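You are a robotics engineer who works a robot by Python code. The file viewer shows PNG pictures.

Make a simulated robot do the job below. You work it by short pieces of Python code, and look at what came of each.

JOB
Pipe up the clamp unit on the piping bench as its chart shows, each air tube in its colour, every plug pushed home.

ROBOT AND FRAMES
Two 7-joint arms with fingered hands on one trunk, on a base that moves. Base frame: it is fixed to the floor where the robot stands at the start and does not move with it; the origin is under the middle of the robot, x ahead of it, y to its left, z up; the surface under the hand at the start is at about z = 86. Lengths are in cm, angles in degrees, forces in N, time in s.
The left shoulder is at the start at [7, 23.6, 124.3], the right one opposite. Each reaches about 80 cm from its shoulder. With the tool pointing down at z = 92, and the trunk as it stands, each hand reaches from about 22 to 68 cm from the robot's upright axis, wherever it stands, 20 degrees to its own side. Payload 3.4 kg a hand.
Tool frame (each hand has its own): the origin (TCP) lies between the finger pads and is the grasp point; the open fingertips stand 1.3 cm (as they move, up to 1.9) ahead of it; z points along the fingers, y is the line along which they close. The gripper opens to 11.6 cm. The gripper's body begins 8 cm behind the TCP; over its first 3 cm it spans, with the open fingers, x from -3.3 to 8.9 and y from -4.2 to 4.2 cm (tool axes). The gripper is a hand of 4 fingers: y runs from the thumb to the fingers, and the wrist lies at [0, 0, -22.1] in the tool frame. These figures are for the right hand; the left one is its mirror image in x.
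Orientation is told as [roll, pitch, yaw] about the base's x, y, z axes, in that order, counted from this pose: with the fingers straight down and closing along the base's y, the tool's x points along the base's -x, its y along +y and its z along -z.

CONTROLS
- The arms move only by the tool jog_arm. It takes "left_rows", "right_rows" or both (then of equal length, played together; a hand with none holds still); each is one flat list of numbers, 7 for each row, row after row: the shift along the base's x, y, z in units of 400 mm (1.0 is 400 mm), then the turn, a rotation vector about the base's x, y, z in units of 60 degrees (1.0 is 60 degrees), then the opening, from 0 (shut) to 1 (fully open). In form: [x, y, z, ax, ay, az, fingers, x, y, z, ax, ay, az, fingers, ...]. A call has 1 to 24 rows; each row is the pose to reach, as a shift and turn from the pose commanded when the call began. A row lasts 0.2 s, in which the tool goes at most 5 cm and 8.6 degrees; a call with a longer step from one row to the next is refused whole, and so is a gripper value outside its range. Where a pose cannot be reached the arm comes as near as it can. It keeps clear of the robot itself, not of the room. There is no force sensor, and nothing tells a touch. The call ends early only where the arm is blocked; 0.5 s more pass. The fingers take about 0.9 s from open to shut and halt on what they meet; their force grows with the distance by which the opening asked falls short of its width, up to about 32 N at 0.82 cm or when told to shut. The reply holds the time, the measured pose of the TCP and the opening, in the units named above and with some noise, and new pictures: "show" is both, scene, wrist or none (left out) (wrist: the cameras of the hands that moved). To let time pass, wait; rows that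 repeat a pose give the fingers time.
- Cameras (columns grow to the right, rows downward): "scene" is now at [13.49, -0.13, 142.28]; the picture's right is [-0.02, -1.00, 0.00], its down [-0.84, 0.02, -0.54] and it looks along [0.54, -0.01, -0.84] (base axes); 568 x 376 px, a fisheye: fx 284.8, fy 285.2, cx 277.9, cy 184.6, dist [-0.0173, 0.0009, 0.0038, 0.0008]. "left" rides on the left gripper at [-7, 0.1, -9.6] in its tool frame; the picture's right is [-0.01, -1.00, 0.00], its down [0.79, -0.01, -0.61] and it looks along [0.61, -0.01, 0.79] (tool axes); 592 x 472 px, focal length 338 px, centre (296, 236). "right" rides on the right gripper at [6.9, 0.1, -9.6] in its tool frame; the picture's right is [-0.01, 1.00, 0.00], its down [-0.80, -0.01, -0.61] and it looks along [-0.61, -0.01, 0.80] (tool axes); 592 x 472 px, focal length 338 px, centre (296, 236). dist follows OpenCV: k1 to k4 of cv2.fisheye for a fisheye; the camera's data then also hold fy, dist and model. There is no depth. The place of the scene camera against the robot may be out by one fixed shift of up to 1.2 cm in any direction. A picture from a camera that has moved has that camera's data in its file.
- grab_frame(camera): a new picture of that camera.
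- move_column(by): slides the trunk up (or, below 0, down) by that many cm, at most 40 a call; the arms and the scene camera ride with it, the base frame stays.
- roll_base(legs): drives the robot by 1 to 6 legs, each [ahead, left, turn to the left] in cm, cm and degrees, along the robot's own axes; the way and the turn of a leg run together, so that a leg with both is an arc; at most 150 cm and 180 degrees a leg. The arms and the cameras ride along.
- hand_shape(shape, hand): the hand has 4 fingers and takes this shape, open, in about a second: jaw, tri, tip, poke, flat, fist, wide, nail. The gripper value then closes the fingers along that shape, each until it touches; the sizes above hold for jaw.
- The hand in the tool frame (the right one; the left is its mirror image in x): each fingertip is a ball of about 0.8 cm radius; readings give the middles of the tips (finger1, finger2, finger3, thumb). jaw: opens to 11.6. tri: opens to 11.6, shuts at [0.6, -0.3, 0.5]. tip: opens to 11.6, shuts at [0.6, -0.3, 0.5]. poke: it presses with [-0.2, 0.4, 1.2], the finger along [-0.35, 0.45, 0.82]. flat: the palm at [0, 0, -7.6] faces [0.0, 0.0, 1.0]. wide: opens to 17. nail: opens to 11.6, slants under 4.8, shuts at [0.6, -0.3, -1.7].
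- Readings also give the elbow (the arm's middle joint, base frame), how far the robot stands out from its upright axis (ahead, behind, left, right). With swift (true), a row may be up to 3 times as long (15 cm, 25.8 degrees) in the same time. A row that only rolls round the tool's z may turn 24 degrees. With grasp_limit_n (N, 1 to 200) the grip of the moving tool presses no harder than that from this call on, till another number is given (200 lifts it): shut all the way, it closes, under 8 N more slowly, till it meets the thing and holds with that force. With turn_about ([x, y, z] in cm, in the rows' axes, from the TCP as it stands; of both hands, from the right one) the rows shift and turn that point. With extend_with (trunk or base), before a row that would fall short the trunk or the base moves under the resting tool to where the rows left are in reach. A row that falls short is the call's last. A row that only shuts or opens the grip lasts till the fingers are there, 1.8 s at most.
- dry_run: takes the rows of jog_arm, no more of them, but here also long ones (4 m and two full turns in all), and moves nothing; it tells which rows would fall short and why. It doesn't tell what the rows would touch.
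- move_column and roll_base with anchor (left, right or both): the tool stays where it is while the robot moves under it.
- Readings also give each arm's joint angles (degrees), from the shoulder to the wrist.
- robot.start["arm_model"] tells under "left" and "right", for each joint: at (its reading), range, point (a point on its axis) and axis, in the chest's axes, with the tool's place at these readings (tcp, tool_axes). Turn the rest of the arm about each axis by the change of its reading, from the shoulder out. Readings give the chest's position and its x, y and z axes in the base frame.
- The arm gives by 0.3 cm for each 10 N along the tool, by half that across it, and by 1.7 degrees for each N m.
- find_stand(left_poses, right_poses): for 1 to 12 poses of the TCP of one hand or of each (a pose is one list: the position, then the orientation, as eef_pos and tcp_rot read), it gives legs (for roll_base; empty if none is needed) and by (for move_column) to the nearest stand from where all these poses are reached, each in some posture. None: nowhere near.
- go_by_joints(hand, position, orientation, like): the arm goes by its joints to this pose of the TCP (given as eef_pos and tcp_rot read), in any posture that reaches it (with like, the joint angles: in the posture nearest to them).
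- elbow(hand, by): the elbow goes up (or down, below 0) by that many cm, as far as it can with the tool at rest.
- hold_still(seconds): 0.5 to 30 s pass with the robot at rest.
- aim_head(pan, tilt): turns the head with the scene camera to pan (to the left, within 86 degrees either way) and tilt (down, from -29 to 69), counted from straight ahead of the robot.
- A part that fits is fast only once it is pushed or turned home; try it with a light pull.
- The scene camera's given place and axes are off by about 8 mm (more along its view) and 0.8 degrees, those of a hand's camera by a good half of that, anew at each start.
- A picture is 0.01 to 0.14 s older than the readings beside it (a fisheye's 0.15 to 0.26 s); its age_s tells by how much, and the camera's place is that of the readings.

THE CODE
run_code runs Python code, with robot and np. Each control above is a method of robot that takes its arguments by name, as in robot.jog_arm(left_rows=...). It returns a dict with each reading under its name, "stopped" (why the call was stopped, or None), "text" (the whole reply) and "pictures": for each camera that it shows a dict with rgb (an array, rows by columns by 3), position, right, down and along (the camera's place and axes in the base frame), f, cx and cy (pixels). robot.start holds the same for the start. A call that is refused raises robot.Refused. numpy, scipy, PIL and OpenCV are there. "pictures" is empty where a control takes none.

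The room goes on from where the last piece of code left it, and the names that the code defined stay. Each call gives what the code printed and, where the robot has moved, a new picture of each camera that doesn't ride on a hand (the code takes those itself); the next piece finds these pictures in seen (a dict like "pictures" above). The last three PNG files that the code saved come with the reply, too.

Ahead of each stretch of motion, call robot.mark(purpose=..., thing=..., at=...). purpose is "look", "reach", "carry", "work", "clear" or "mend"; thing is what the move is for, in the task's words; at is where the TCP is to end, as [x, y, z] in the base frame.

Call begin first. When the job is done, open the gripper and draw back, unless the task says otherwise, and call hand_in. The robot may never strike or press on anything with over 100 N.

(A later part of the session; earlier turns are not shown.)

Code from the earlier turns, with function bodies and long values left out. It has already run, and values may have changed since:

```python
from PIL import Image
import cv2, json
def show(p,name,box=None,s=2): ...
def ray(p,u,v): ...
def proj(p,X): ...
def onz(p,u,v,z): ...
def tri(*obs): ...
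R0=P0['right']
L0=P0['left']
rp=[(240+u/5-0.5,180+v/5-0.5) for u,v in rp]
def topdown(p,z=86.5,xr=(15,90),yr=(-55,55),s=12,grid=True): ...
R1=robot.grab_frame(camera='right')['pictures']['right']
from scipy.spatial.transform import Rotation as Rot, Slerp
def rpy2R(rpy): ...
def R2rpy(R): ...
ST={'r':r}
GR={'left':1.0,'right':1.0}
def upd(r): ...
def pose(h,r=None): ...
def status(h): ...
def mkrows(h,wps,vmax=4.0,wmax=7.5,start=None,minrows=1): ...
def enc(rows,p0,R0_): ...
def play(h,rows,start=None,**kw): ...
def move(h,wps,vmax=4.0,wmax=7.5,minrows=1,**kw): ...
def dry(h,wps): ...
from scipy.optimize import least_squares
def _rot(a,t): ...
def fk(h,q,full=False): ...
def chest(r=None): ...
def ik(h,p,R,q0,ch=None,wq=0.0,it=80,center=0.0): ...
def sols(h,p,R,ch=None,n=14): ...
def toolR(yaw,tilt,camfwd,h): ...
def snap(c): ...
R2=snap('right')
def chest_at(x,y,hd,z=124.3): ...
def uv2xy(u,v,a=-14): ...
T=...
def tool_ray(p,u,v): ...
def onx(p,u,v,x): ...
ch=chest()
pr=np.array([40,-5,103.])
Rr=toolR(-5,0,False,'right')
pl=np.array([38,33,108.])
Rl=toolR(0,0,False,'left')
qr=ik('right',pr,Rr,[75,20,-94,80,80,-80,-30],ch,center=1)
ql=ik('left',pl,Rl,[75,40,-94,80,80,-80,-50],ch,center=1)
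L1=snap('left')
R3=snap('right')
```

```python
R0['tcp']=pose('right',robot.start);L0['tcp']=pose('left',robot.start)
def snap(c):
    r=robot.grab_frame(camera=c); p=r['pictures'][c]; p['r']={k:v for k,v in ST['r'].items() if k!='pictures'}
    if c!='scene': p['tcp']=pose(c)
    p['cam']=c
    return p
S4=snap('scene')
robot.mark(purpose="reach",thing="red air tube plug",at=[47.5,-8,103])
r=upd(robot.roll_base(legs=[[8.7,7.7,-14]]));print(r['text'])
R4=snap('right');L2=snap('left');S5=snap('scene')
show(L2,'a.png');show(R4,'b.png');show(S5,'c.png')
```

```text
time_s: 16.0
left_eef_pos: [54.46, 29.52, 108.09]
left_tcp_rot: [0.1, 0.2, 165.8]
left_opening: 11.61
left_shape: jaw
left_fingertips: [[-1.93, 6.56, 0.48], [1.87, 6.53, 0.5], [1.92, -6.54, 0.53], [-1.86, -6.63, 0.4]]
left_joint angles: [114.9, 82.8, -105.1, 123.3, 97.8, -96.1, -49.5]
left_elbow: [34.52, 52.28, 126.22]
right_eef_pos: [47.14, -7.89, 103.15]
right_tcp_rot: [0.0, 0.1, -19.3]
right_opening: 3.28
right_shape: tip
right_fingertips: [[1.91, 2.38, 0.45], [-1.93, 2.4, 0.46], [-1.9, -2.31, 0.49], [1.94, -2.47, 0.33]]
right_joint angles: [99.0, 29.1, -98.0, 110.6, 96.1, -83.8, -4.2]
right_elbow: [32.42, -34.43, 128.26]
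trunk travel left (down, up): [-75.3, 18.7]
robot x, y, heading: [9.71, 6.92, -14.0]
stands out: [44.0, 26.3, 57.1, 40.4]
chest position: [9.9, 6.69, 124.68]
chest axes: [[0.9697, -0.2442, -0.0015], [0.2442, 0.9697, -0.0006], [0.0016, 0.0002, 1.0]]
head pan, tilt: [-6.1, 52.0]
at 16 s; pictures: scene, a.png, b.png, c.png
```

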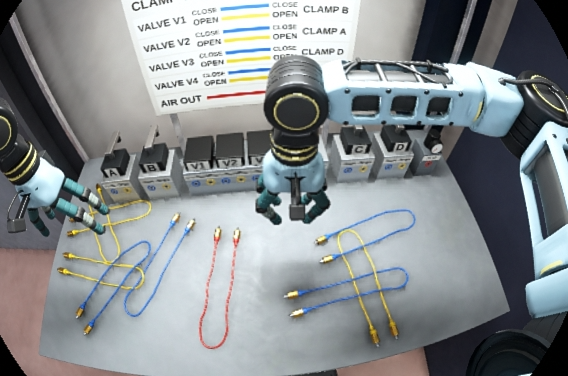

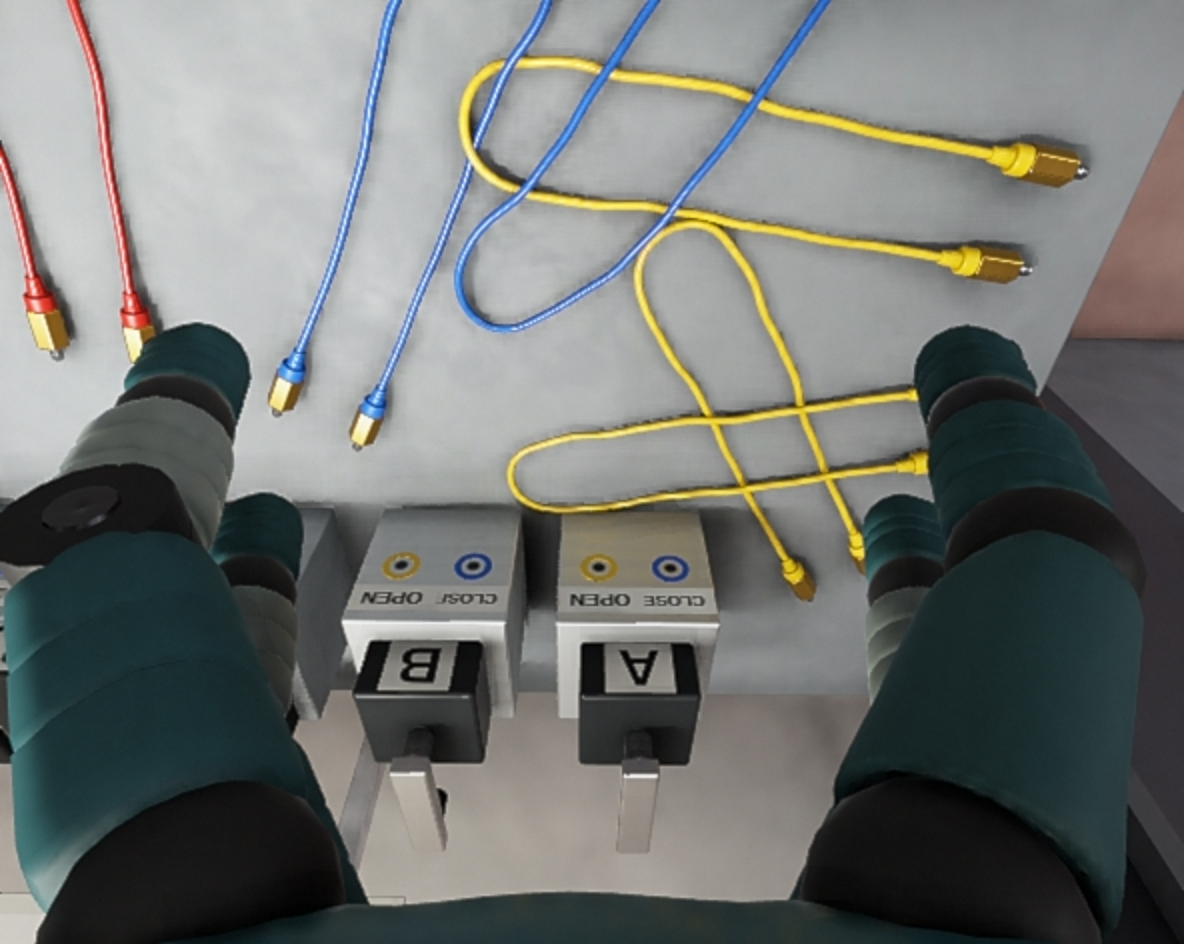

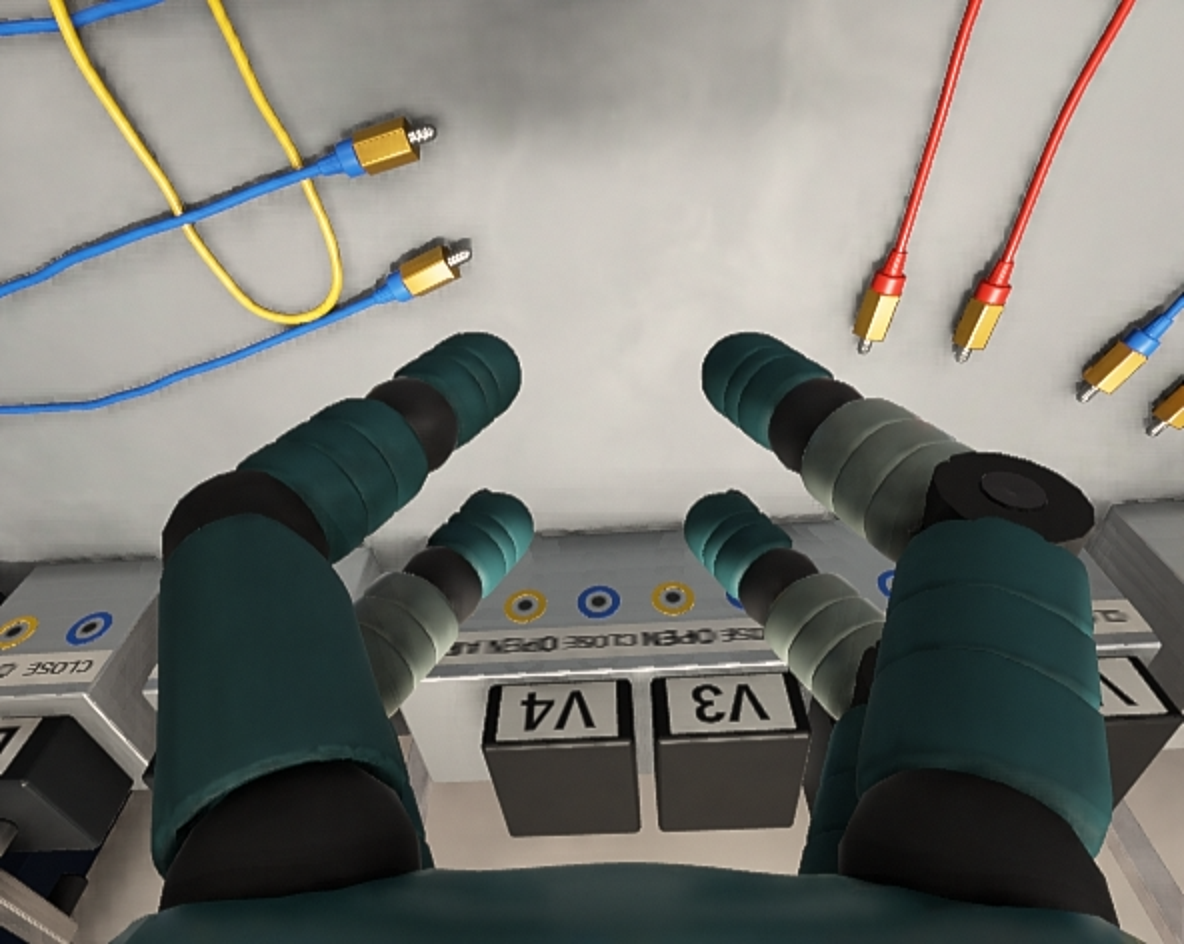

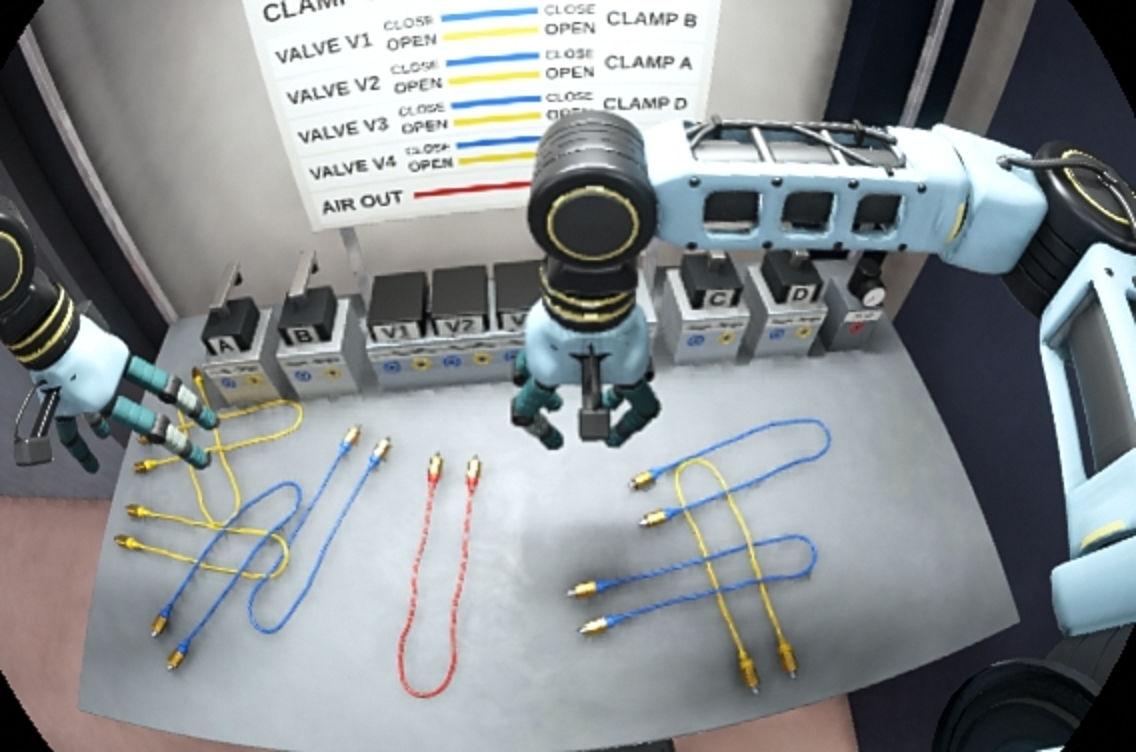

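```python
for p in (R0,R2,R3,R4,L0,L1,L2):
    t,R=p['tcp'];print((R.T@(p['position']-t)).round(3),(R.T@p['right']).round(4).tolist(),(R.T@p['along']).round(4).tolist())
fs=[snap('right') for i in range(4)]
for f in fs: print(f['position'].tolist(),f['along'].tolist(),np.abs(f['rgb'].astype(int)-R4['rgb']).mean())
print(tri((R0,*rp[7]),(R2,578/2,504/2),(R4,525/2,606/2)))
print(tri((R0,*rp[6]),(R2,625/2,513/2),(R3,481/2,686/2),(R4,599/2,601/2)))
print(tri((R0,*rp[5]),(R3,546/2,693/2),(R4,673/2,597/2)))
print(tri((R0,*rp[1]),(R3,795/2,718/2)))
print(tri((L1,533/2,739/2),(L2,670/2,569/2)),tri((L1,314/2,707/2),(L2,401/2,565/2)))
```

```text
[ 6.81  0.2  -9.65] [-0.0106, 0.9999, 0.0011] [-0.6088, -0.0073, 0.7933]
[ 6.89  0.25 -9.68] [-0.0111, 0.9999, 0.0025] [-0.6076, -0.0087, 0.7941]
[ 6.81  0.04 -9.58] [-0.0101, 0.9999, 0.0008] [-0.6065, -0.0068, 0.7951]
[ 6.92  0.19 -9.52] [-0.0095, 0.9999, 0.0002] [-0.6068, -0.0059, 0.7947]
[-6.98 -0.03 -9.77] [-0.0095, -0.9999, 0.002] [0.6081, -0.0042, 0.7938]
[-7.01  0.14 -9.5 ] [-0.0071, -1.0, 0.0001] [0.607, -0.0042, 0.7947]
[-6.84  0.22 -9.48] [-0.0103, -0.9999, -0.0009] [0.6067, -0.007, 0.7949]
[40.69, -5.43, 112.68] [0.5694, -0.2057, -0.7958] 2.240671285692472
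[40.69, -5.43, 112.68] [0.5694, -0.2057, -0.7958] 1.4365897942433958
[40.69, -5.43, 112.68] [0.5694, -0.2057, -0.7958] 7.521366573140938
[40.69, -5.43, 112.68] [0.5694, -0.2057, -0.7958] 7.432533831500993
(array([ 63.01, -16.91,  90.65]), [0.04, 0.03, 0.02])
(array([ 64.06, -13.44,  90.47]), [0.08, 0.07, 0.11, 0.07])
(array([ 65.01, -10.02,  90.46]), [0.11, 0.08, 0.06])
(array([69.29,  4.  , 90.12]), [0.12, 0.12])
(array([75.63, 28.92, 90.61]), [0.15, 0.15]) (array([71.36, 14.49, 91.02]), [0.08, 0.08])
at 16 s; pictures: none, as the robot has not moved
```

```python
NAMES=['Ac','Ao','Bc','Bo','V1c','V1o','V2c','V2o','V3c','V3o','V4c','V4o','IN','Cc','Co','Dc','Do','OUT']
def pcol(n): return 'r' if n in('IN','OUT') else ('b' if n[-1]=='c' else 'y')
BY=-14.5
def bdir(a=None):
    a=np.radians(BY if a is None else a);return np.array([np.cos(a),np.sin(a),0]),np.array([-np.sin(a),np.cos(a),0])
def rectify(p,c,e1,e2,half=2.0,res=0.04):
    g=np.arange(-half,half+1e-6,res);A,B=np.meshgrid(g,g)
    uv=proj(p,c+A.reshape(-1,1)*e1+B.reshape(-1,1)*e2).reshape(len(g),len(g),2).astype(np.float32)
    return cv2.remap(p['rgb'],uv[...,0],uv[...,1],cv2.INTER_CUBIC,borderMode=cv2.BORDER_CONSTANT),g
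def colness(im,c):
    f=im.astype(np.float32);r,g,b=f[...,0],f[...,1],f[...,2];s=(r+g+b)/3+25
    return {'r':(r-(g+b)/2)/s,'b':(b-(r+g)/2)/s,'y':((r+g)/2-b)/s}[c]
def findport(p,c,col,half=2.6):
    n,l=bdir();e1=-l;e2=np.array([0,0,-1.])
    if (c-p['position'])@p['along']<3: return None
    im,g=rectify(p,c,e1,e2,half)
    m=colness(im,col)
    t=np.arange(-1.24,1.241,0.04);A,B=np.meshgrid(t,t);rr=np.hypot(A,B)
    T=cv2.GaussianBlur(((rr>0.6)&(rr<0.9)).astype(np.float32),(0,0),1.5)
    sc=cv2.matchTemplate(m,T,cv2.TM_CCOEFF_NORMED)
    i,j=np.unravel_index(sc.argmax(),sc.shape)
    if min(i,j)==0 or max(i,j)==sc.shape[0]-1: return None
    sub=lambda a,b,c_:0.5*(a-c_)/(a-2*b+c_)
    di=sub(*sc[i-1:i+2,j]);dj=sub(*sc[i,j-1:j+2]);k=len(t)//2
    X=c+e1*(g[0]+(j+dj+k)*0.04)+e2*(g[0]+(i+di+k)*0.04)
    return proj(p,X),float(sc.max()),im,X
n_,l_=bdir()
PORT={}
for i,nm in enumerate(NAMES[4:13]): PORT[nm]=np.array([64.06,-13.44,90.5])+l_*3.6*(6-i)
PORT['Ac']=np.array([75.63,28.92,90.6]);PORT['Ao']=PORT['Ac']-3.8*l_;PORT['Bo']=np.array([71.36,14.49,90.8]);PORT['Bc']=PORT['Bo']+3.8*l_
def onface(p,u,v,c=None):
    c=PORT['V4c'] if c is None else c
    o,d=ray(p,u,v);n,l=bdir();return o+d*((c-o)@n)/(d@n)
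PORT['Cc']=onface(R0,449/2,501/2);PORT['Co']=onface(R0,401/2,492/2);PORT['Dc']=onface(R0,314/2,475/2);PORT['Do']=onface(R2,216/2,431/2);PORT['OUT']=onface(R2,85/2,405/2)
for nm in NAMES: print(nm,PORT[nm],round(PORT[nm]@n_,2),round(PORT[nm]@l_,2))
for p,c in [(R0,'right'),(R1,'right'),(R2,'right'),(R3,'right'),(R4,'right'),(L0,'left'),(L1,'left'),(L2,'left')]: p['cam']=c
tiles=[]
for k,p in [('R0',R0),('R2',R2),('R3',R3),('R4',R4),('L1',L1),('L2',L2)]:
    row=[];s=''
    for nm in NAMES:
        f=findport(p,PORT[nm],pcol(nm))
        row.append(cv2.resize(f[2],(75,75)) if f else np.zeros((75,75,3),np.uint8))
        if f and f[1]>0.6: s+=f' {nm}:{f[1]:.2f}'
    print(k,s);tiles.append(np.hstack(row))
Image.fromarray(np.vstack(tiles)).save('a.png')
im,_=rectify(R4,findport(R4,PORT['V4c'],'b')[3],-l_,np.array([0,0,-1.]),6,0.015);Image.fromarray(im).save('b.png')
```

```text
Ac [75.63 28.92 90.6 ] 65.98 46.94
Ao [74.68 25.24 90.6 ] 65.98 43.14
Bc [72.31 18.17 90.8 ] 65.46 35.7
Bo [71.36 14.49 90.8 ] 65.46 31.9
V1c [69.47  7.47 90.5 ] 65.38 24.63
V1o [68.57  3.99 90.5 ] 65.38 21.03
V2c [67.67  0.5  90.5 ] 65.38 17.43
V2o [66.76 -2.98 90.5 ] 65.38 13.83
V3c [65.86 -6.47 90.5 ] 65.38 10.23
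V3o [64.96 -9.95 90.5 ] 65.38 6.63
V4c [ 64.06 -13.44  90.5 ] 65.38 3.03
V4o [ 63.16 -16.93  90.5 ] 65.38 -0.57
IN [ 62.26 -20.41  90.5 ] 65.38 -4.17
Cc [ 60.37 -27.7   90.36] 65.38 -11.7
Co [ 59.38 -31.53  90.33] 65.38 -15.65
Dc [ 57.63 -38.31  90.2 ] 65.38 -22.66
Do [ 56.59 -42.33  89.98] 65.38 -26.81
OUT [ 54.43 -50.67  89.85] 65.38 -35.43
R0  V1c:0.78 V1o:0.68 V2c:0.76 V2o:0.73 V3c:0.76 V3o:0.71 V4c:0.76 V4o:0.71 IN:0.76 Cc:0.76 Co:0.71 Dc:0.75
R2  Ac:0.69 V1c:0.68 V1o:0.73 V2c:0.79 V4c:0.76 V4o:0.75 IN:0.60 Dc:0.66 Do:0.69 OUT:0.68
R3  Ao:0.74 V1o:0.81 V2c:0.80 V2o:0.80 V3c:0.78 V3o:0.78 V4c:0.78 Co:0.74
R4  V2c:0.63 V3o:0.80 V4c:0.79 V4o:0.78 Dc:0.71 Do:0.67
L1  Ac:0.75 Ao:0.75 Bc:0.80 Bo:0.79
L2  Ac:0.75 Ao:0.74 Bc:0.81 Bo:0.80
at 16 s; pictures: a.png, b.png
```

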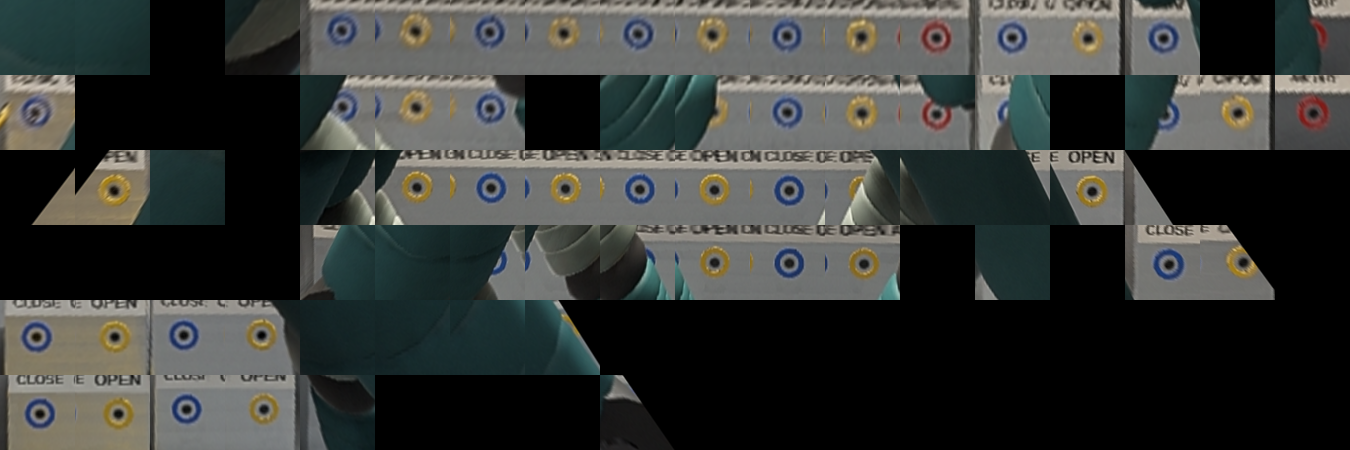

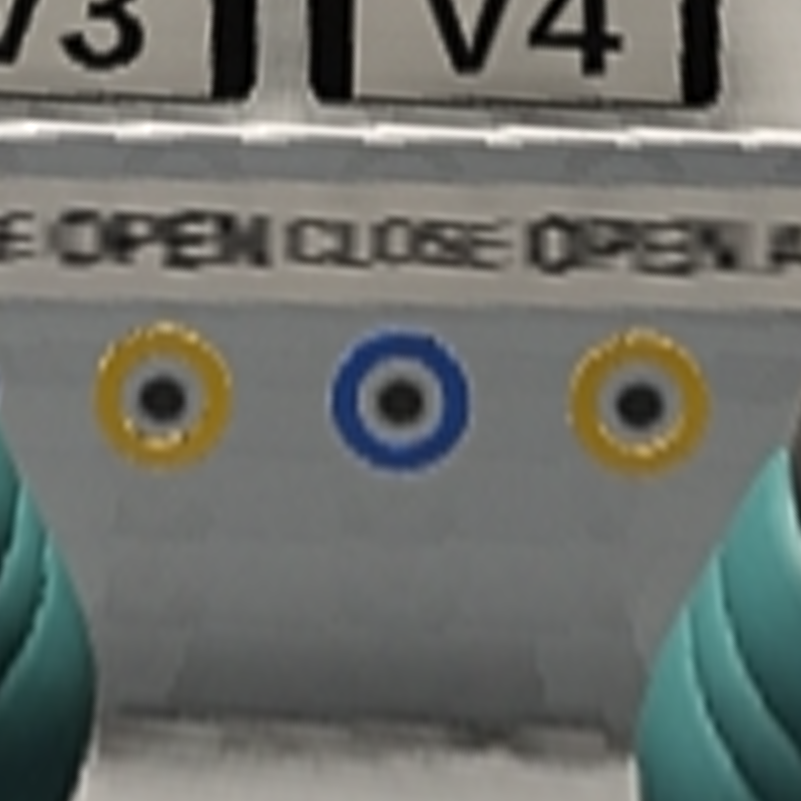

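```python
def findport(p,c,col,half=2.6):
    n,l=bdir();e1=-l;e2=np.array([0,0,-1.])
    if (c-p['position'])@p['along']<3: return None
    im,g=rectify(p,c,e1,e2,half)
    m=colness(im,col)
    t=np.arange(-1.32,1.321,0.04);A,B=np.meshgrid(t,t);rr=np.hypot(A,B)
    T=cv2.GaussianBlur(((rr>0.65)&(rr<1.02)).astype(np.float32),(0,0),1.5)
    sc=cv2.matchTemplate(m,T,cv2.TM_CCOEFF_NORMED)
    i,j=np.unravel_index(sc.argmax(),sc.shape)
    if min(i,j)==0 or max(i,j)==sc.shape[0]-1: return None
    sub=lambda a,b,c_:0.5*(a-c_)/(a-2*b+c_)
    di=sub(*sc[i-1:i+2,j]);dj=sub(*sc[i,j-1:j+2]);k=len(t)//2
    X=c+e1*(g[0]+(j+dj+k)*0.04)+e2*(g[0]+(i+di+k)*0.04)
    return proj(p,X),float(sc.max()),im,X
from scipy.ndimage import map_coordinates
def tipedge(p,c,rad,angs):
    f=p['rgb'].astype(float);lum=f[...,0]   # red channel: teal is dark
    out=[]
    for a in np.radians(angs):
        rr=np.arange(rad-7,rad+7,0.25);u=c[0]+rr*np.cos(a);v=c[1]+rr*np.sin(a)
        s=map_coordinates(lum,[v,u],order=1);g=s[4:]-s[:-4];i=g.argmax()
        if g[i]>25:
            w=np.clip(g[max(i-4,0):i+5]-0.4*g[i],0,None);r_=(rr[2:-2][max(i-4,0):i+5]*w).sum()/w.sum()
            out.append((c[0]+r_*np.cos(a),c[1]+r_*np.sin(a)))
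    return np.array(out)
# (picture, tips reading, index, centre, radius, angles)
tr=R4['r']['right_fingertips'];tl=L2['r']['left_fingertips'];t0=robot.start['right_fingertips']
TIPS=[]
def addtip(p,T,c,rad,angs): TIPS.append((p['cam'],np.array(T),tipedge(p,c,rad,angs),p))
addtip(R4,tr[3],(238,188),22,range(-110,40,8));addtip(R4,tr[0],(373,188),22,range(140,290,8))
addtip(R3,tr[2],(248,264),18,range(-70,40,8));addtip(R3,tr[1],(360,264),18,range(140,260,8))
addtip(R0,t0[3],(122,188),23,range(-130,10,8));addtip(R0,t0[0],(488,188),23,range(170,300,8))
addtip(L2,tl[0],(100,185),23,range(-120,10,8));addtip(L2,tl[3],(481,186),23,range(170,300,8))
addtip(L1,tl[1],(132,265),19,range(-100,10,8));addtip(L1,tl[2],(451,266),19,range(190,280,8))
tiles=[]
for cam,T,E,p in TIPS:
    c=E.mean(0).astype(int);im=cv2.resize(p['rgb'][c[1]-35:c[1]+35,c[0]-35:c[0]+35],None,fx=4,fy=4,interpolation=cv2.INTER_CUBIC)
    for e in E: cv2.circle(im,tuple(((e-c+35+0.5)*4-0.5).round().astype(int).tolist()),2,(255,0,0),-1)
    tiles.append(im)
Image.fromarray(np.vstack([np.hstack(tiles[:5]),np.hstack(tiles[5:])])).save('a.png')
OBS=[]
def addobs(p,names=NAMES,thr=0.84,q=None,verbose=True):
    s=''
    for nm in names:
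        f=findport(q or p,PORT[nm],pcol(nm))
        if f and f[1]>0.6: s+=f' {nm}:{f[1]:.2f}'
        if f and f[1]>thr: OBS.append((p,nm,f[0]))
    if verbose: print(s)
for p in (R0,R2,R3,R4,L1,L2): addobs(p,thr=0.8)
```

```text
V1c:0.88 V1o:0.76 V2c:0.89 V2o:0.81 V3c:0.91 V3o:0.82 V4c:0.91 V4o:0.81 IN:0.92 Cc:0.92 Co:0.86 Dc:0.92
 Ac:0.77 V1c:0.70 V1o:0.83 V2c:0.91 V4c:0.92 V4o:0.86 IN:0.69 Dc:0.68 Do:0.85 OUT:0.89
 Ao:0.91 V1o:0.96 V2c:0.98 V2o:0.96 V3c:0.98 V3o:0.97 V4c:0.98 Co:0.96
 V2c:0.61 V3o:0.98 V4c:0.98 V4o:0.97 Dc:0.96 Do:0.75
 Ac:0.95 Ao:0.95 Bc:0.97 Bo:0.96
 Ac:0.96 Ao:0.95 Bc:0.97 Bo:0.96
at 16 s; pictures: a.png
```

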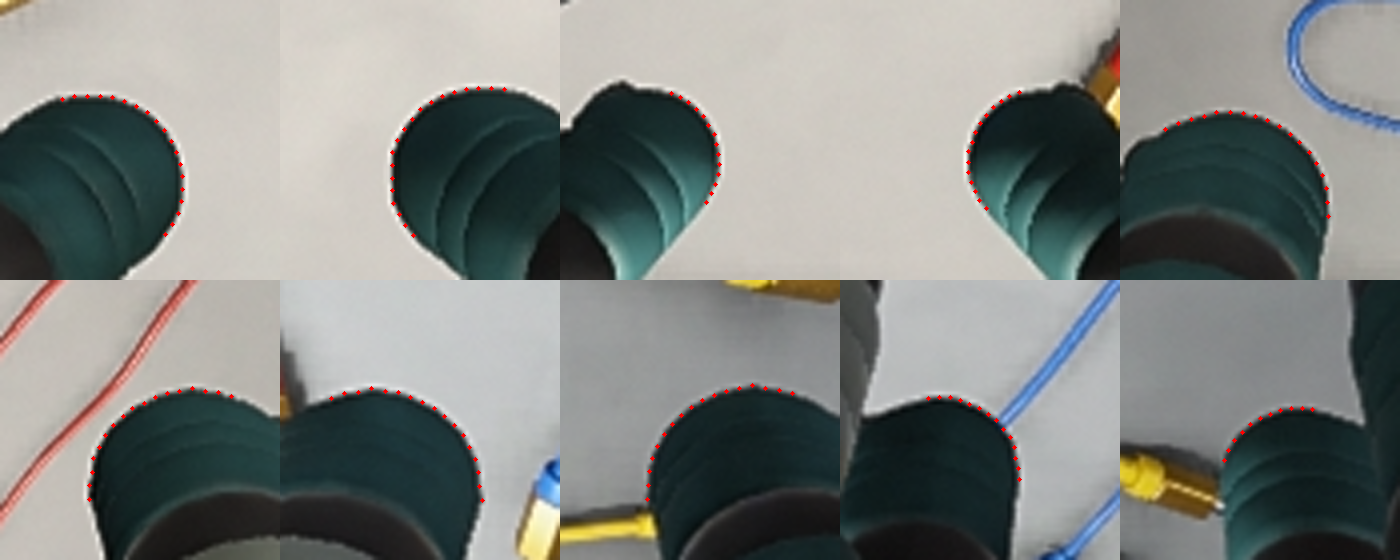

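```python
def camR(p): 
    M=np.stack([p['right'],p['down'],p['along']],1);U,_,V=np.linalg.svd(M);return U@V
ALLP={'right':[R0,R2,R3,R4],'left':[L0,L1,L2]}
def nominal(h):
    ts=[p['tcp'][1].T@(p['position']-p['tcp'][0]) for p in ALLP[h]];Rs=Rot.from_matrix([p['tcp'][1].T@camR(p) for p in ALLP[h]])
    return np.mean(ts,0),Rs.mean().as_matrix()
NOM={h:nominal(h) for h in ALLP}
NOM['right']=(np.array([6.88,0.13,-9.6]),NOM['right'][1]);NOM['left']=(np.array([-6.96,0.11,-9.59]),NOM['left'][1])
def toolpose(p,w=None):
    w=WPIC if w is None else w
    tn,Rn=NOM[p['cam']];Rp=camR(p)@Rn.T;tp=p['position']-Rp@tn
    t,R=p['tcp'];rv=Rot.from_matrix(Rp@R.T).as_rotvec()
    return t+(tp-t)*w,Rot.from_rotvec(rv*w).as_matrix()@R
def mkcam(p,t,R,mount):
    Rc=R@mount[1];q=dict(p);q.update(position=t+R@mount[0],right=Rc[:,0],down=Rc[:,1],along=Rc[:,2],tcp=(t,R));return q
BLK={'A':['Ac','Ao'],'B':['Bc','Bo'],'V':NAMES[4:13],'C':['Cc','Co'],'D':['Dc','Do'],'O':['OUT']}
def unpack(x):
    M={}
    for i,h in enumerate(['right','left']):
        d=x[6*i:6*i+6];M[h]=(NOM[h][0]+d[:3],Rot.from_rotvec(np.radians(d[3:])).as_matrix()@NOM[h][1])
    by,u0,z0,pv,pc,rt=x[12:18];n,l=bdir(by);PT={}
    for k,(b,ns) in enumerate(BLK.items()):
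        for i,nm in enumerate(ns): PT[nm]=n*(u0+x[24+k])+l*(x[18+k]-i*(pv if b=='V' else pc))+np.array([0,0,z0])
    return M,PT
X0=np.r_[np.zeros(12),-14.5,65.4,90.5,3.6,3.9,0.8,[46.9,35.7,24.6,-11.7,-22.7,-35.4],np.zeros(6)]
def ba(w,sp=0.05,sr=0.08,su=0.05):
    views=[]
    for p,_,_ in OBS:
        if not any(p is v for v in views): views.append(p)
    tp=[toolpose(p,w) for p in views]
    idx=[[k for k,o in enumerate(OBS) if o[0] is v] for v in views]
    def res(x,parts=False):
        M,PT=unpack(x);a=[];b=[]
        for i,v in enumerate(views):
            d=x[30+6*i:36+6*i];q=mkcam(v,tp[i][0]+d[:3]*sp,Rot.from_rotvec(np.radians(d[3:]*sr)).as_matrix()@tp[i][1],M[v['cam']])
            a.append((proj(q,[PT[OBS[k][1]] for k in idx[i]])-np.array([OBS[k][2] for k in idx[i]])).ravel()/0.2)
        for cam,T,E,p in TIPS:
            t,R=M[cam];c=R.T@(T-t);D=np.c_[(E-[p['cx'],p['cy']])/p['f'],np.ones(len(E))];D/=np.linalg.norm(D,axis=1)[:,None]
            b.append((np.linalg.norm(np.cross(D,c),axis=1)-x[17])/0.15)
        pr=np.r_[x[0:3]/0.7,x[3:6]/0.5,x[6:9]/0.7,x[9:12]/0.5,x[24:30]/su,(x[17]-0.8)/0.05,x[30:]]
        if parts: return a,b,pr
        return np.concatenate(a+b+[pr])
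    s=least_squares(res,np.r_[X0,np.zeros(6*len(views))])
    a,b,pr=res(s.x,True);cov=np.linalg.inv(s.jac.T@s.jac)
    print('w',w,'cost',round(s.cost,1),'px rms',[round(float(np.sqrt((k**2).mean())*0.2),2) for k in a],'tips',[round(float(k.mean()*.15),3) for k in b])
    print(' right',s.x[:6],'left',s.x[6:12]);print(' sd',np.sqrt(np.diag(cov))[:18]);print(' bench',s.x[12:18],s.x[18:24],s.x[24:30]);print(' view',np.round(np.abs(s.x[30:]).reshape(-1,6).max(1),1))
    return s.x
for w in (0,0.5,1): x=ba(w)
```

```text
w 0 cost 13.3 px rms [0.04, 0.06, 0.03, 0.04, 0.07, 0.06] tips [0.042, -0.012, -0.07, 0.016, 0.007, -0.025, -0.004, 0.04, -0.007, -0.027]
 right [ 1.08 -0.44 -0.72  0.1  -0.21 -0.58] left [-0.54 -0.32 -0.29  0.08 -0.29  0.37]
 sd [0.05 0.03 0.08 0.08 0.15 0.15 0.06 0.07 0.08 0.21 0.19 0.18 0.18 0.09 0.13 0.01 0.02 0.02]
 bench [-14.8   64.58  91.15   3.6    3.98   0.77] [ 47.24  36.27  24.6  -11.82 -22.78 -35.2 ] [ 0.   -0.   -0.   -0.01 -0.    0.01]
 view [0.4 0.7 0.6 0.8 0.2 0.3]
w 0.5 cost 12.8 px rms [0.03, 0.04, 0.03, 0.04, 0.07, 0.05] tips [0.042, -0.015, -0.069, 0.02, 0.009, -0.027, -0.008, 0.042, -0.006, -0.025]
 right [ 1.05 -0.43 -0.72  0.12 -0.08 -0.52] left [-0.53 -0.3  -0.31  0.11 -0.34  0.3 ]
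 sd [0.05 0.03 0.08 0.08 0.15 0.15 0.06 0.07 0.08 0.21 0.19 0.18 0.18 0.09 0.13 0.01 0.02 0.02]
 bench [-14.81  64.62  91.03   3.61   3.99   0.77] [ 47.28  36.29  24.62 -11.83 -22.83 -35.3 ] [-0.    0.   -0.   -0.   -0.01  0.01]
 view [0.5 0.4 0.6 0.7 0.4 0.5]
w 1 cost 15.7 px rms [0.03, 0.03, 0.03, 0.05, 0.07, 0.05] tips [0.041, -0.018, -0.068, 0.024, 0.01, -0.028, -0.012, 0.044, -0.006, -0.023]
 right [ 1.01 -0.42 -0.71  0.15  0.05 -0.46] left [-0.53 -0.29 -0.32  0.14 -0.39  0.23]
 sd [0.05 0.03 0.08 0.08 0.15 0.15 0.06 0.07 0.08 0.21 0.19 0.18 0.18 0.09 0.13 0.01 0.02 0.02]
 bench [-14.83  64.66  90.9    3.61   4.     0.78] [ 47.32  36.32  24.65 -11.85 -22.88 -35.41] [-0.    0.01 -0.   -0.   -0.01  0.01]
 view [0.8 0.3 1.3 1.4 0.6 0.7]
at 16 s; pictures: none, as the robot has not moved
```

```python
WPIC=0.5
def applyba(**kw):
    global MOUNT,PORT,BY,X0,n_,l_
    x=ba(WPIC,**kw);X0=x[:30];MOUNT,PORT=unpack(x);BY=x[12];n_,l_=bdir()
applyba()
def cal(p): return mkcam(p,*toolpose(p),MOUNT[p['cam']])
c3,c4,c2=cal(R3),cal(R4),cal(R2)
print(tri((c3,372/2,292/2),(c4,386/2,145/2),(c2,620/2,215/2)))
print(tri((c3,828/2,524/2),(c4,979/2,326/2)))
def tdz(p,c,z,half,s=100,yaw=0):
    n,l=bdir(yaw);im,g=rectify(p,np.array([c[0],c[1],z]),n,-l,half,1/s);return im
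X=onz(c3,300,76,86.65);print(X)
a=tdz(c3,X,86.65,3.5,100,85)
X=onz(c3,303,11,86.65);b=tdz(c3,X,86.65,3.5,100,85)
Image.fromarray(np.hstack([a,b])).save('a.png')
show(R4,'b.png',(410,110,520,190),10)
```

```text
w 0.5 cost 12.8 px rms [0.03, 0.04, 0.03, 0.04, 0.07, 0.05] tips [0.042, -0.015, -0.069, 0.02, 0.009, -0.027, -0.008, 0.042, -0.006, -0.025]
 right [ 1.05 -0.43 -0.72  0.12 -0.08 -0.52] left [-0.53 -0.3  -0.31  0.11 -0.34  0.3 ]
 sd [0.05 0.03 0.08 0.08 0.15 0.15 0.06 0.07 0.08 0.21 0.19 0.18 0.18 0.09 0.13 0.01 0.02 0.02]
 bench [-14.81  64.62  91.03   3.61   3.99   0.77] [ 47.28  36.29  24.62 -11.83 -22.83 -35.3 ] [-0.    0.   -0.   -0.   -0.01  0.01]
 view [0.5 0.4 0.6 0.7 0.4 0.5]
(array([ 42.13, -14.4 ,  87.12]), [0.11, 0.09, 0.04])
(array([56.48,  5.47, 87.21]), [0.11, 0.11])
[37.8  -4.86 86.65]
at 16 s; pictures: a.png, b.png
```

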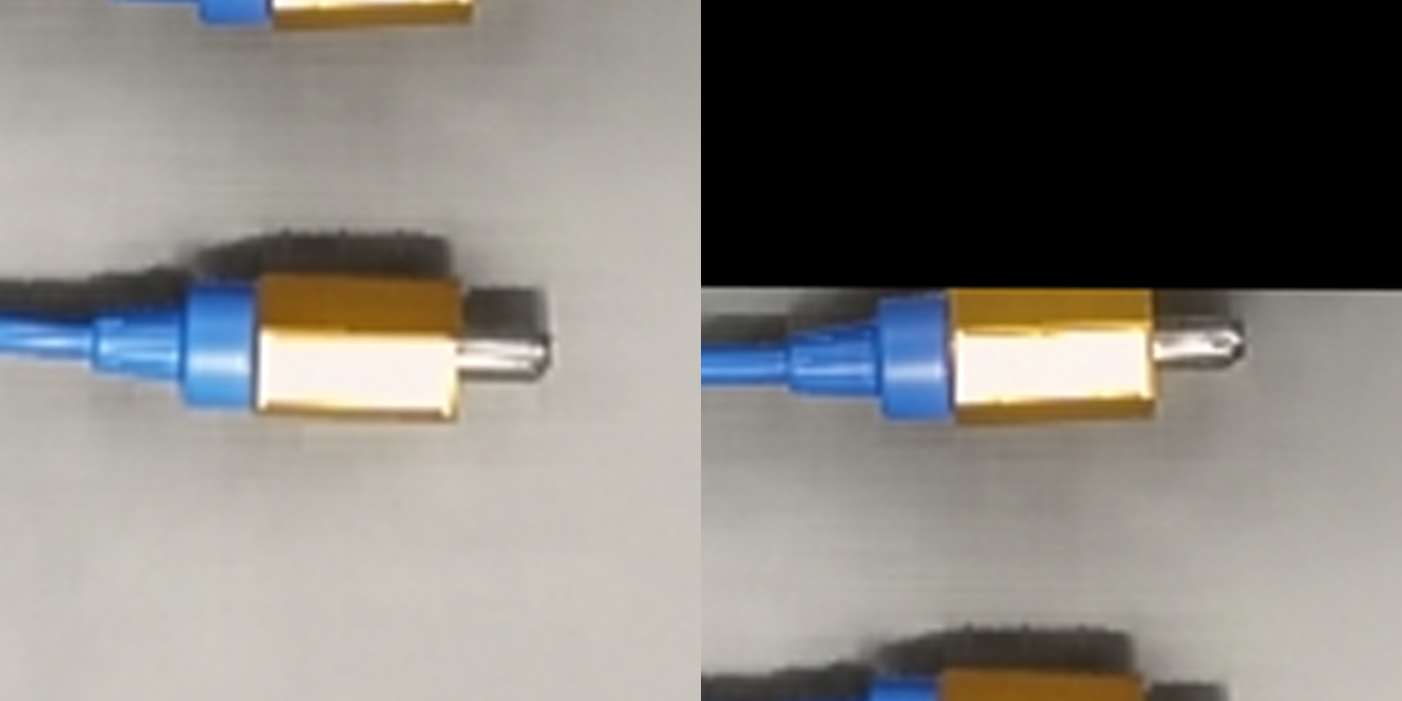

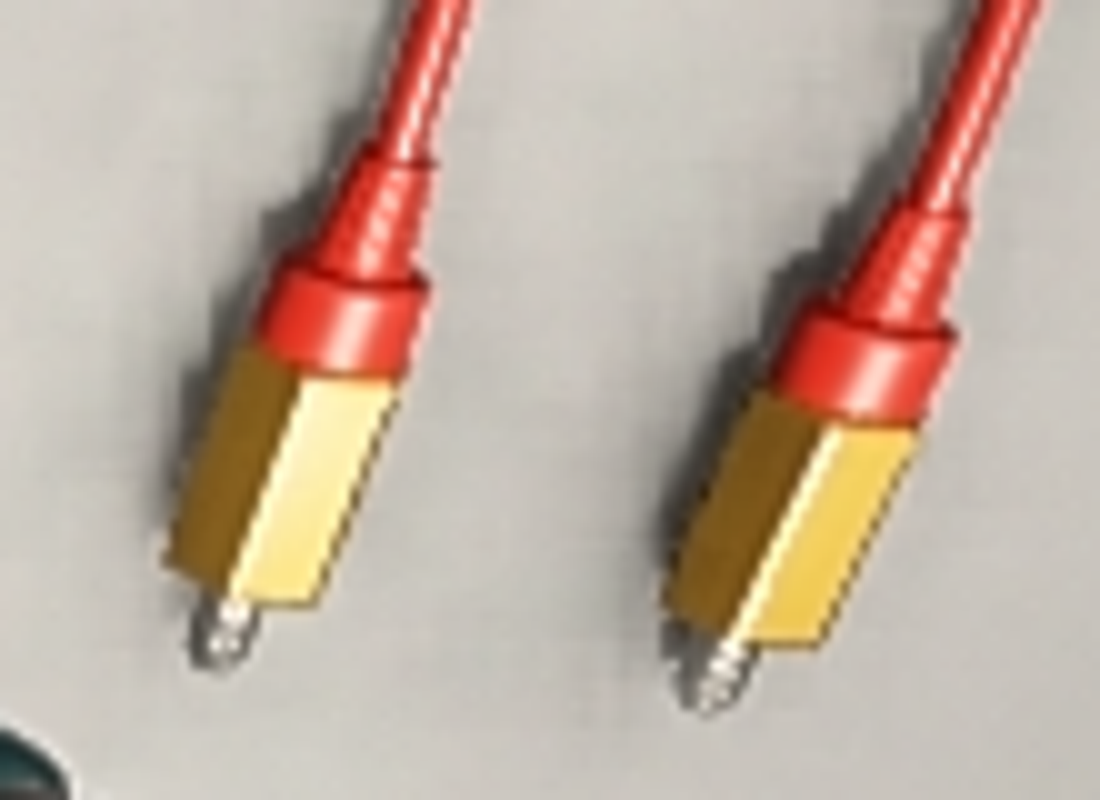

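```python
from scipy.spatial import ConvexHull
def ring(a,r,n,ph=0):
    t=np.arange(n)*2*np.pi/n+ph;return np.c_[np.full(n,a),r*np.cos(t),r*np.sin(t)]
DIM=dict(R=0.75,rc=0.62)
def parts(roll):
    ph=np.radians(roll)
    return dict(hex=np.vstack([ring(-1,DIM['R'],6,ph),ring(1,DIM['R'],6,ph)]),col=np.vstack([ring(-1,DIM['rc'],20),ring(-1.7,DIM['rc'],20)]),
      cone=np.vstack([ring(-1.7,0.42,14),ring(-2.6,0.28,14)]),tube=np.vstack([ring(-2.6,0.21,10),ring(-3.1,0.21,10)]),
      nip=np.vstack([ring(1,0.28,12),ring(1.72,0.28,12),ring(1.9,0.21,12),ring(2,0.05,12)]))
def plugR(yaw,pitch): return Rot.from_euler('ZY',[yaw,-pitch],degrees=True).as_matrix()   # pitch>0: nose up
def hulls(p,x):
    R=plugR(x[3],x[4]);o={}
    for k,v in parts(x[5]).items():
        uv=proj(p,v@R.T+x[:3]);o[k]=(uv,ConvexHull(uv))
    return o
def sig(z): return 1/(1+np.exp(-np.clip(z,-30,30)))
def classes(rgb,col):
    f=rgb.astype(np.float32);r,g,b=f[...,0],f[...,1],f[...,2];V=f.max(-1)
    yel=(np.minimum(r,g*1.25)-b)/(V+20)
    red=(r-g)/(V+20);blu=(b-r)/(V+20)
    isred=sig((red-0.36)/0.04);isblu=sig((blu-0.25)/0.04)*sig(((b-g)/(V+20)-0.10)/0.02)
    br=np.maximum(sig((yel-0.24)/0.04),sig((r-243)/3)*sig((r-b-8)/3))*(1-isred)
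    teal=(((g-r)>7)&((b-r)>4)&((b-g)/(V+20)<0.08))|(V<38)
    teal=cv2.dilate(cv2.morphologyEx(teal.astype(np.uint8),cv2.MORPH_OPEN,np.ones((3,3),np.uint8)),np.ones((3,3),np.uint8))>0
    C={'r':isred,'b':isblu,'y':None}[col]
    return br,C,~teal
def fitplug(ps,col,x0,sd,mask=None,soft=(2.5,1.2,0.6),extra=None):
    x=np.array(x0,float);x0=x.copy();sd=np.array(sd,float)
    CL=[classes(p['rgb'],col) for p in ps]
    for s in soft:
        D=[]
        for p,(br,C,ok) in zip(ps,CL):
            H=hulls(p,x);U,V=np.meshgrid(np.arange(p['rgb'].shape[1]),np.arange(p['rgb'].shape[0]))
            allp=np.vstack([H[k][0] for k in H]);m=int(3+3*s)
            box=(U>allp[:,0].min()-m)&(U<allp[:,0].max()+m)&(V>allp[:,1].min()-m)&(V<allp[:,1].max()+m)&ok
            px=np.c_[U[box],V[box],np.ones(box.sum())];sdf=lambda k:(px@H[k][1].equations.T).max(1)
            near=(np.minimum(np.minimum(sdf('hex'),sdf('col')),sdf('cone'))<m)
            ax=proj(p,x[:3]+plugR(x[3],x[4])[:,0]*-2.9)-proj(p,x[:3]);near&=((px[:,:2]-proj(p,x[:3]))@ax)<ax@ax
            near&=~((sdf('nip')<1)&(sdf('hex')>1))
            bl=lambda a:cv2.GaussianBlur(a,(0,0),s*1.2) if s>1 else a
            D.append((px[near],bl(br)[box][near],None if C is None else bl(C)[box][near]))
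        def res(z):
            xx=x0+z*sd;out=[z*1.0]
            for p,(px,b,c) in zip(ps,D):
                H=hulls(p,xx);m=lambda k:sig(-(px@H[k][1].equations.T).max(1)/(s*0.75))
                mh=m('hex');mc=np.maximum(np.maximum(m('col'),m('cone')),m('tube'))
                if c is None: out.append((np.maximum(mh,mc)-b)*1.5)
                else:
                    if (p['position']-xx[:3]+plugR(xx[3],xx[4])[:,0])@plugR(xx[3],xx[4])[:,0]<0: mh=mh*(1-mc)
                    else: mc=mc*(1-mh)
                    out+=[(mh-b)*1.5,(mc-c)*1.5]
            if extra: out.append(extra(xx))
            return np.concatenate(out)
        so=least_squares(res,(x-x0)/sd,diff_step=None,x_scale=1.0,max_nfev=25,jac=lambda z:np.stack([(res(z+e*h)-res(z-e*h))/(2*h) for e,h in zip(np.eye(6),np.array([.01,.01,.01,.3,.3,1])/sd)],1))
        x=x0+so.x*sd
    return x,round(2*so.cost,1)
def overlay(p,x,half=None,size=420,extra=()):
    H=hulls(p,x);c=proj(p,x[:3]);half=half or int(4.2*p['f']/np.linalg.norm(x[:3]-p['position']));s=size/(2*half)
    M=np.array([[s,0,size/2-s*c[0]],[0,s,size/2-s*c[1]]]);im=cv2.warpAffine(p['rgb'],M,(size,size),flags=cv2.INTER_CUBIC)
    for k in ('hex','col','cone','nip'):
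        uv,h=H[k];q=uv[h.vertices]*s+M[:,2];cv2.polylines(im,[(q*16).astype(np.int32)],True,(0,255,0),1,cv2.LINE_AA,4)
    for e in extra:
        q=np.atleast_2d(proj(p,e))*s+M[:,2];cv2.polylines(im,[(q*16).astype(np.int32)],True,(255,0,255),1,cv2.LINE_AA,4)
    return im
def save(ims,name='a.png'): Image.fromarray(np.hstack(ims)).save(name)
import time;t=time.time();ims=[]
for ps,col,x0 in [([c3,c4,c2],'b',[42.1,-14.4,86.65,90,0,0]),([c4,cal(L2)],'r',[56.6,1.2,86.65,-20,0,0]),([c3,c2],'b',[37.8,-4.86,86.65,85,0,0]),([c4,c2],'b',[47,-15,86.65,90,0,0])]:
    x,c=fitplug(ps,col,x0,[1,1,1,15,2,5]);print(x,c,time.time()-t);ims.append(np.vstack([overlay(p,x,size=340) for p in ps[:2]]))
save(ims)
```

```text
[ 42.26 -14.55  86.57  85.95  -5.45 -11.45] 224.3 1.9983484745025635
[ 54.83   1.71  86.61 -24.81   0.37   3.23] 421.9 3.7571418285369873
[37.69 -4.79 86.88 83.92 -1.41 -5.36] 215.0 6.117859125137329
[ 46.94 -15.22  86.61  96.16  -2.9   -3.45] 114.4 7.636925935745239
at 16 s; pictures: a.png
```

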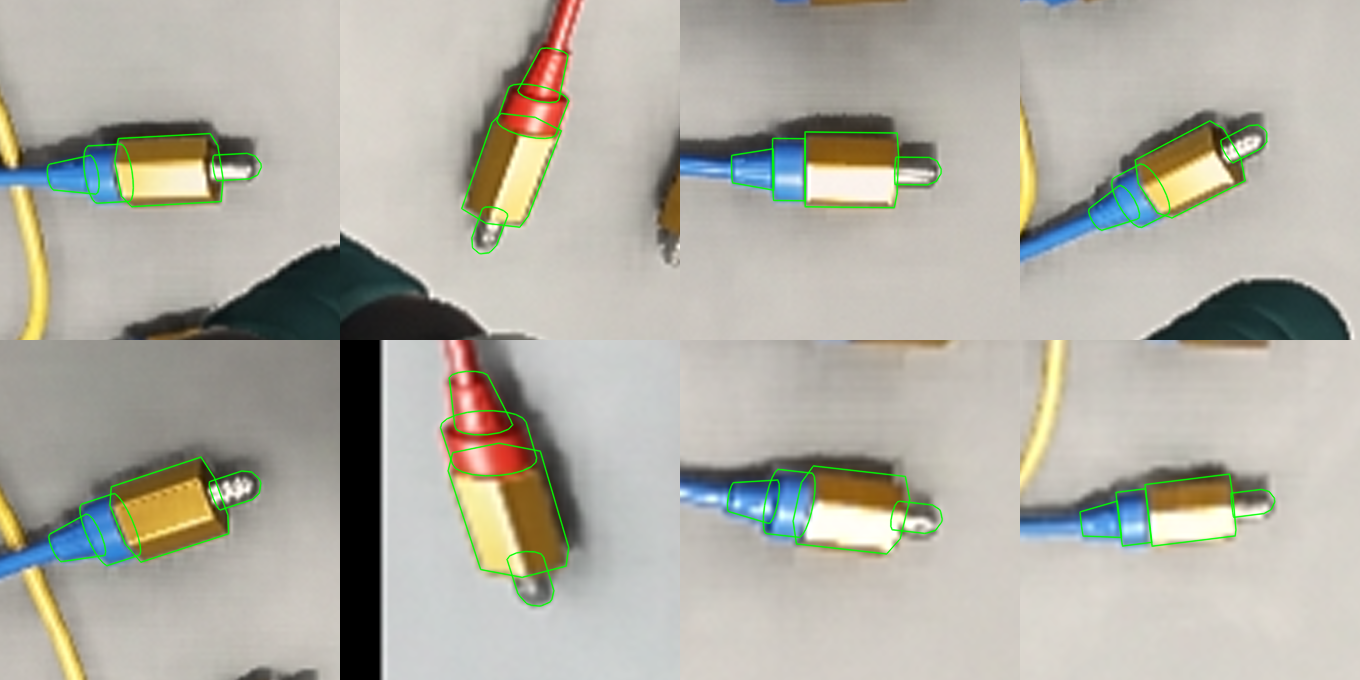

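```python
def mkrows(h,wps,vmax=4.0,wmax=8.0,start=None,minrows=1):
    p0,R0_=start if start is not None else pose(h)
    pts=[(p0,R0_,GR[h])]
    for w in wps:
        pts.append((np.array(w[0],float) if w[0] is not None else pts[-1][0], w[1] if w[1] is not None else pts[-1][1], w[2] if len(w)>2 and w[2] is not None else pts[-1][2]))
    rvs=[Rot.from_matrix(b[1]@a[1].T).as_rotvec() for a,b in zip(pts[:-1],pts[1:])]
    vm=np.broadcast_to(vmax,(len(wps),))
    cost=np.array([max(1e-3,np.linalg.norm(b[0]-a[0])/v,np.degrees(np.linalg.norm(rv))/wmax) for a,b,rv,v in zip(pts[:-1],pts[1:],rvs,vm)])
    cum=np.r_[0,np.cumsum(cost)];n=int(max(minrows,np.ceil(cum[-1]+(1 if cum[-1]>1.5 else 0))))
    w=np.ones(n)
    if n>2: w[0]=w[-1]=0.5
    ts=np.cumsum(w)/w.sum()*cum[-1];rows=[]
    for s in ts:
        k=min(np.searchsorted(cum,s-1e-9)-1,len(cost)-1);k=max(k,0);t=(s-cum[k])/cost[k];a,b=pts[k],pts[k+1]
        rows.append((a[0]+(b[0]-a[0])*t,Rot.from_rotvec(rvs[k]*t).as_matrix()@a[1],a[2]+(b[2]-a[2])*t))
    return rows
def move(h,wps,vmax=4.0,wmax=8.0,minrows=1,check=True,**kw):
    rows=mkrows(h,wps,vmax,wmax,minrows=minrows)
    if check:
        sub=rows if len(rows)<=24 else [rows[i] for i in np.linspace(0,len(rows)-1,24).round().astype(int)]
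        t=robot.dry_run(**{h+'_rows':enc(sub,*pose(h))})['text']
        if 'every row is in reach' not in t: raise RuntimeError(t)
    return play(h,rows,**kw)
def adir(yaw): return np.array([np.cos(np.radians(yaw)),np.sin(np.radians(yaw)),0])
AG=-0.35;ZG=87.25;OPEN=2.7/11.6
def grasp_pose(h,x,z=None): 
    p=np.array(x[:3])+adir(x[3])*(AG-1.9);p[2]=ZG if z is None else z;return p,toolR(x[3],0,False,h)
xb=np.array([46.94,-15.22,86.63,96.2,0,0])
p,R=grasp_pose('right',xb,91.5)
robot.mark(purpose="reach",thing="blue air tube plug",at=grasp_pose('right',xb)[0].tolist())
r=move('right',[(p,R,OPEN)]);status('right')
H1=snap('right');h1=cal(H1)
x,c=fitplug([h1],'b',xb,[1,1,0.05,10,1,5]);print(x,c)
x2,c=fitplug([h1,c4,c2],'b',x,[1,1,1,10,2,5]);print(x2,c)
show(H1,'a.png',s=1.5);save([overlay(h1,x),overlay(h1,x2)],'b.png')
```

```text
right t 19.7 pos [47.11, -17.41, 91.3] rot [0.5, 0.0, 96.5] open 2.84 stopped None
  tips [[1.94, 2.08, 0.56], [-1.88, 2.1, 0.53], [-1.89, -2.09, 0.48], [1.97, -2.16, 0.43]] q [88.9, 42.3, -108.4, 109.5, 82.8, -72.5, -132.1] elbow [28.31, -39.26, 123.1]
[ 47.02 -15.19  86.73  95.9    0.33   1.71] 89.9
[ 46.99 -15.16  86.67  96.22   0.32  -0.15] 299.6
at 20 s; pictures: scene, a.png, b.png
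```

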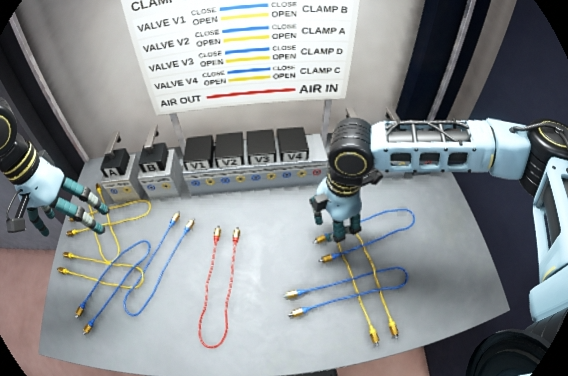

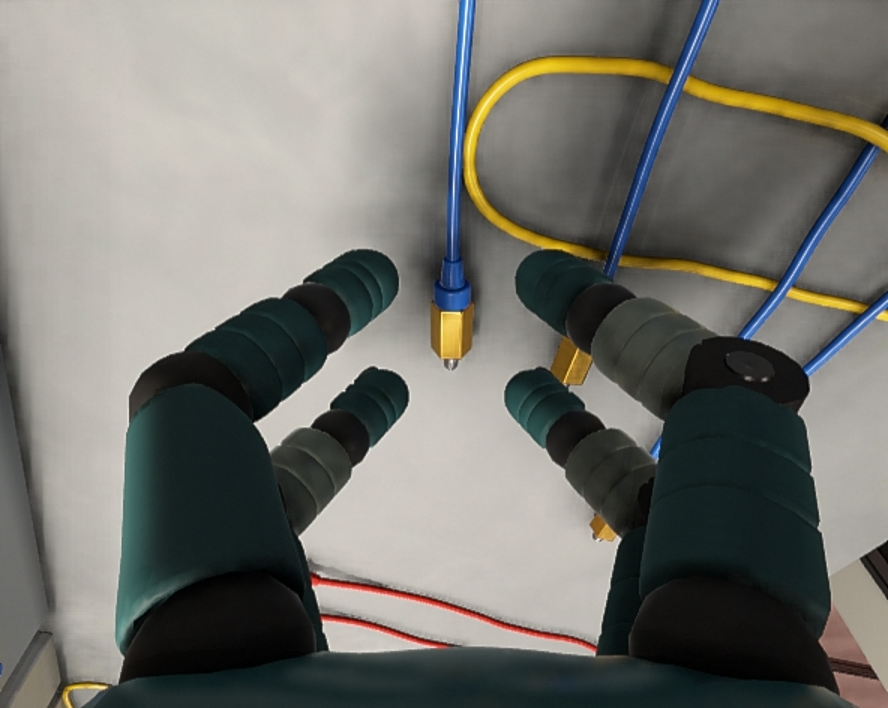

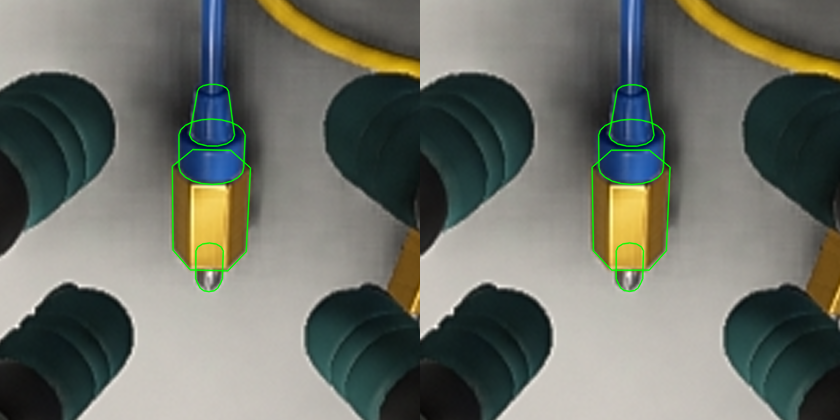

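```python
def landing(p,x,op=2.7,ag=None,half=7,size=560):
    ag=AG if ag is None else ag
    a=adir(x[3]);l=adir(x[3]+90);c=np.array([x[0],x[1],86.3])+a*(ag-1.9);s=size/(2*half)
    im,g=rectify(p,c,-l,-a,half,1/s)
    for da in (1.9,-1.9):
        for dl in (-1,1):
            cv2.circle(im,(int(size/2+dl*(op/2+0.8)*s),int(size/2-da*s)),int(0.8*s),(255,0,255),1,cv2.LINE_AA)
    return im
save([landing(h1,x2),landing(c4,x2)])
```

```text
at 20 s; pictures: a.png
```

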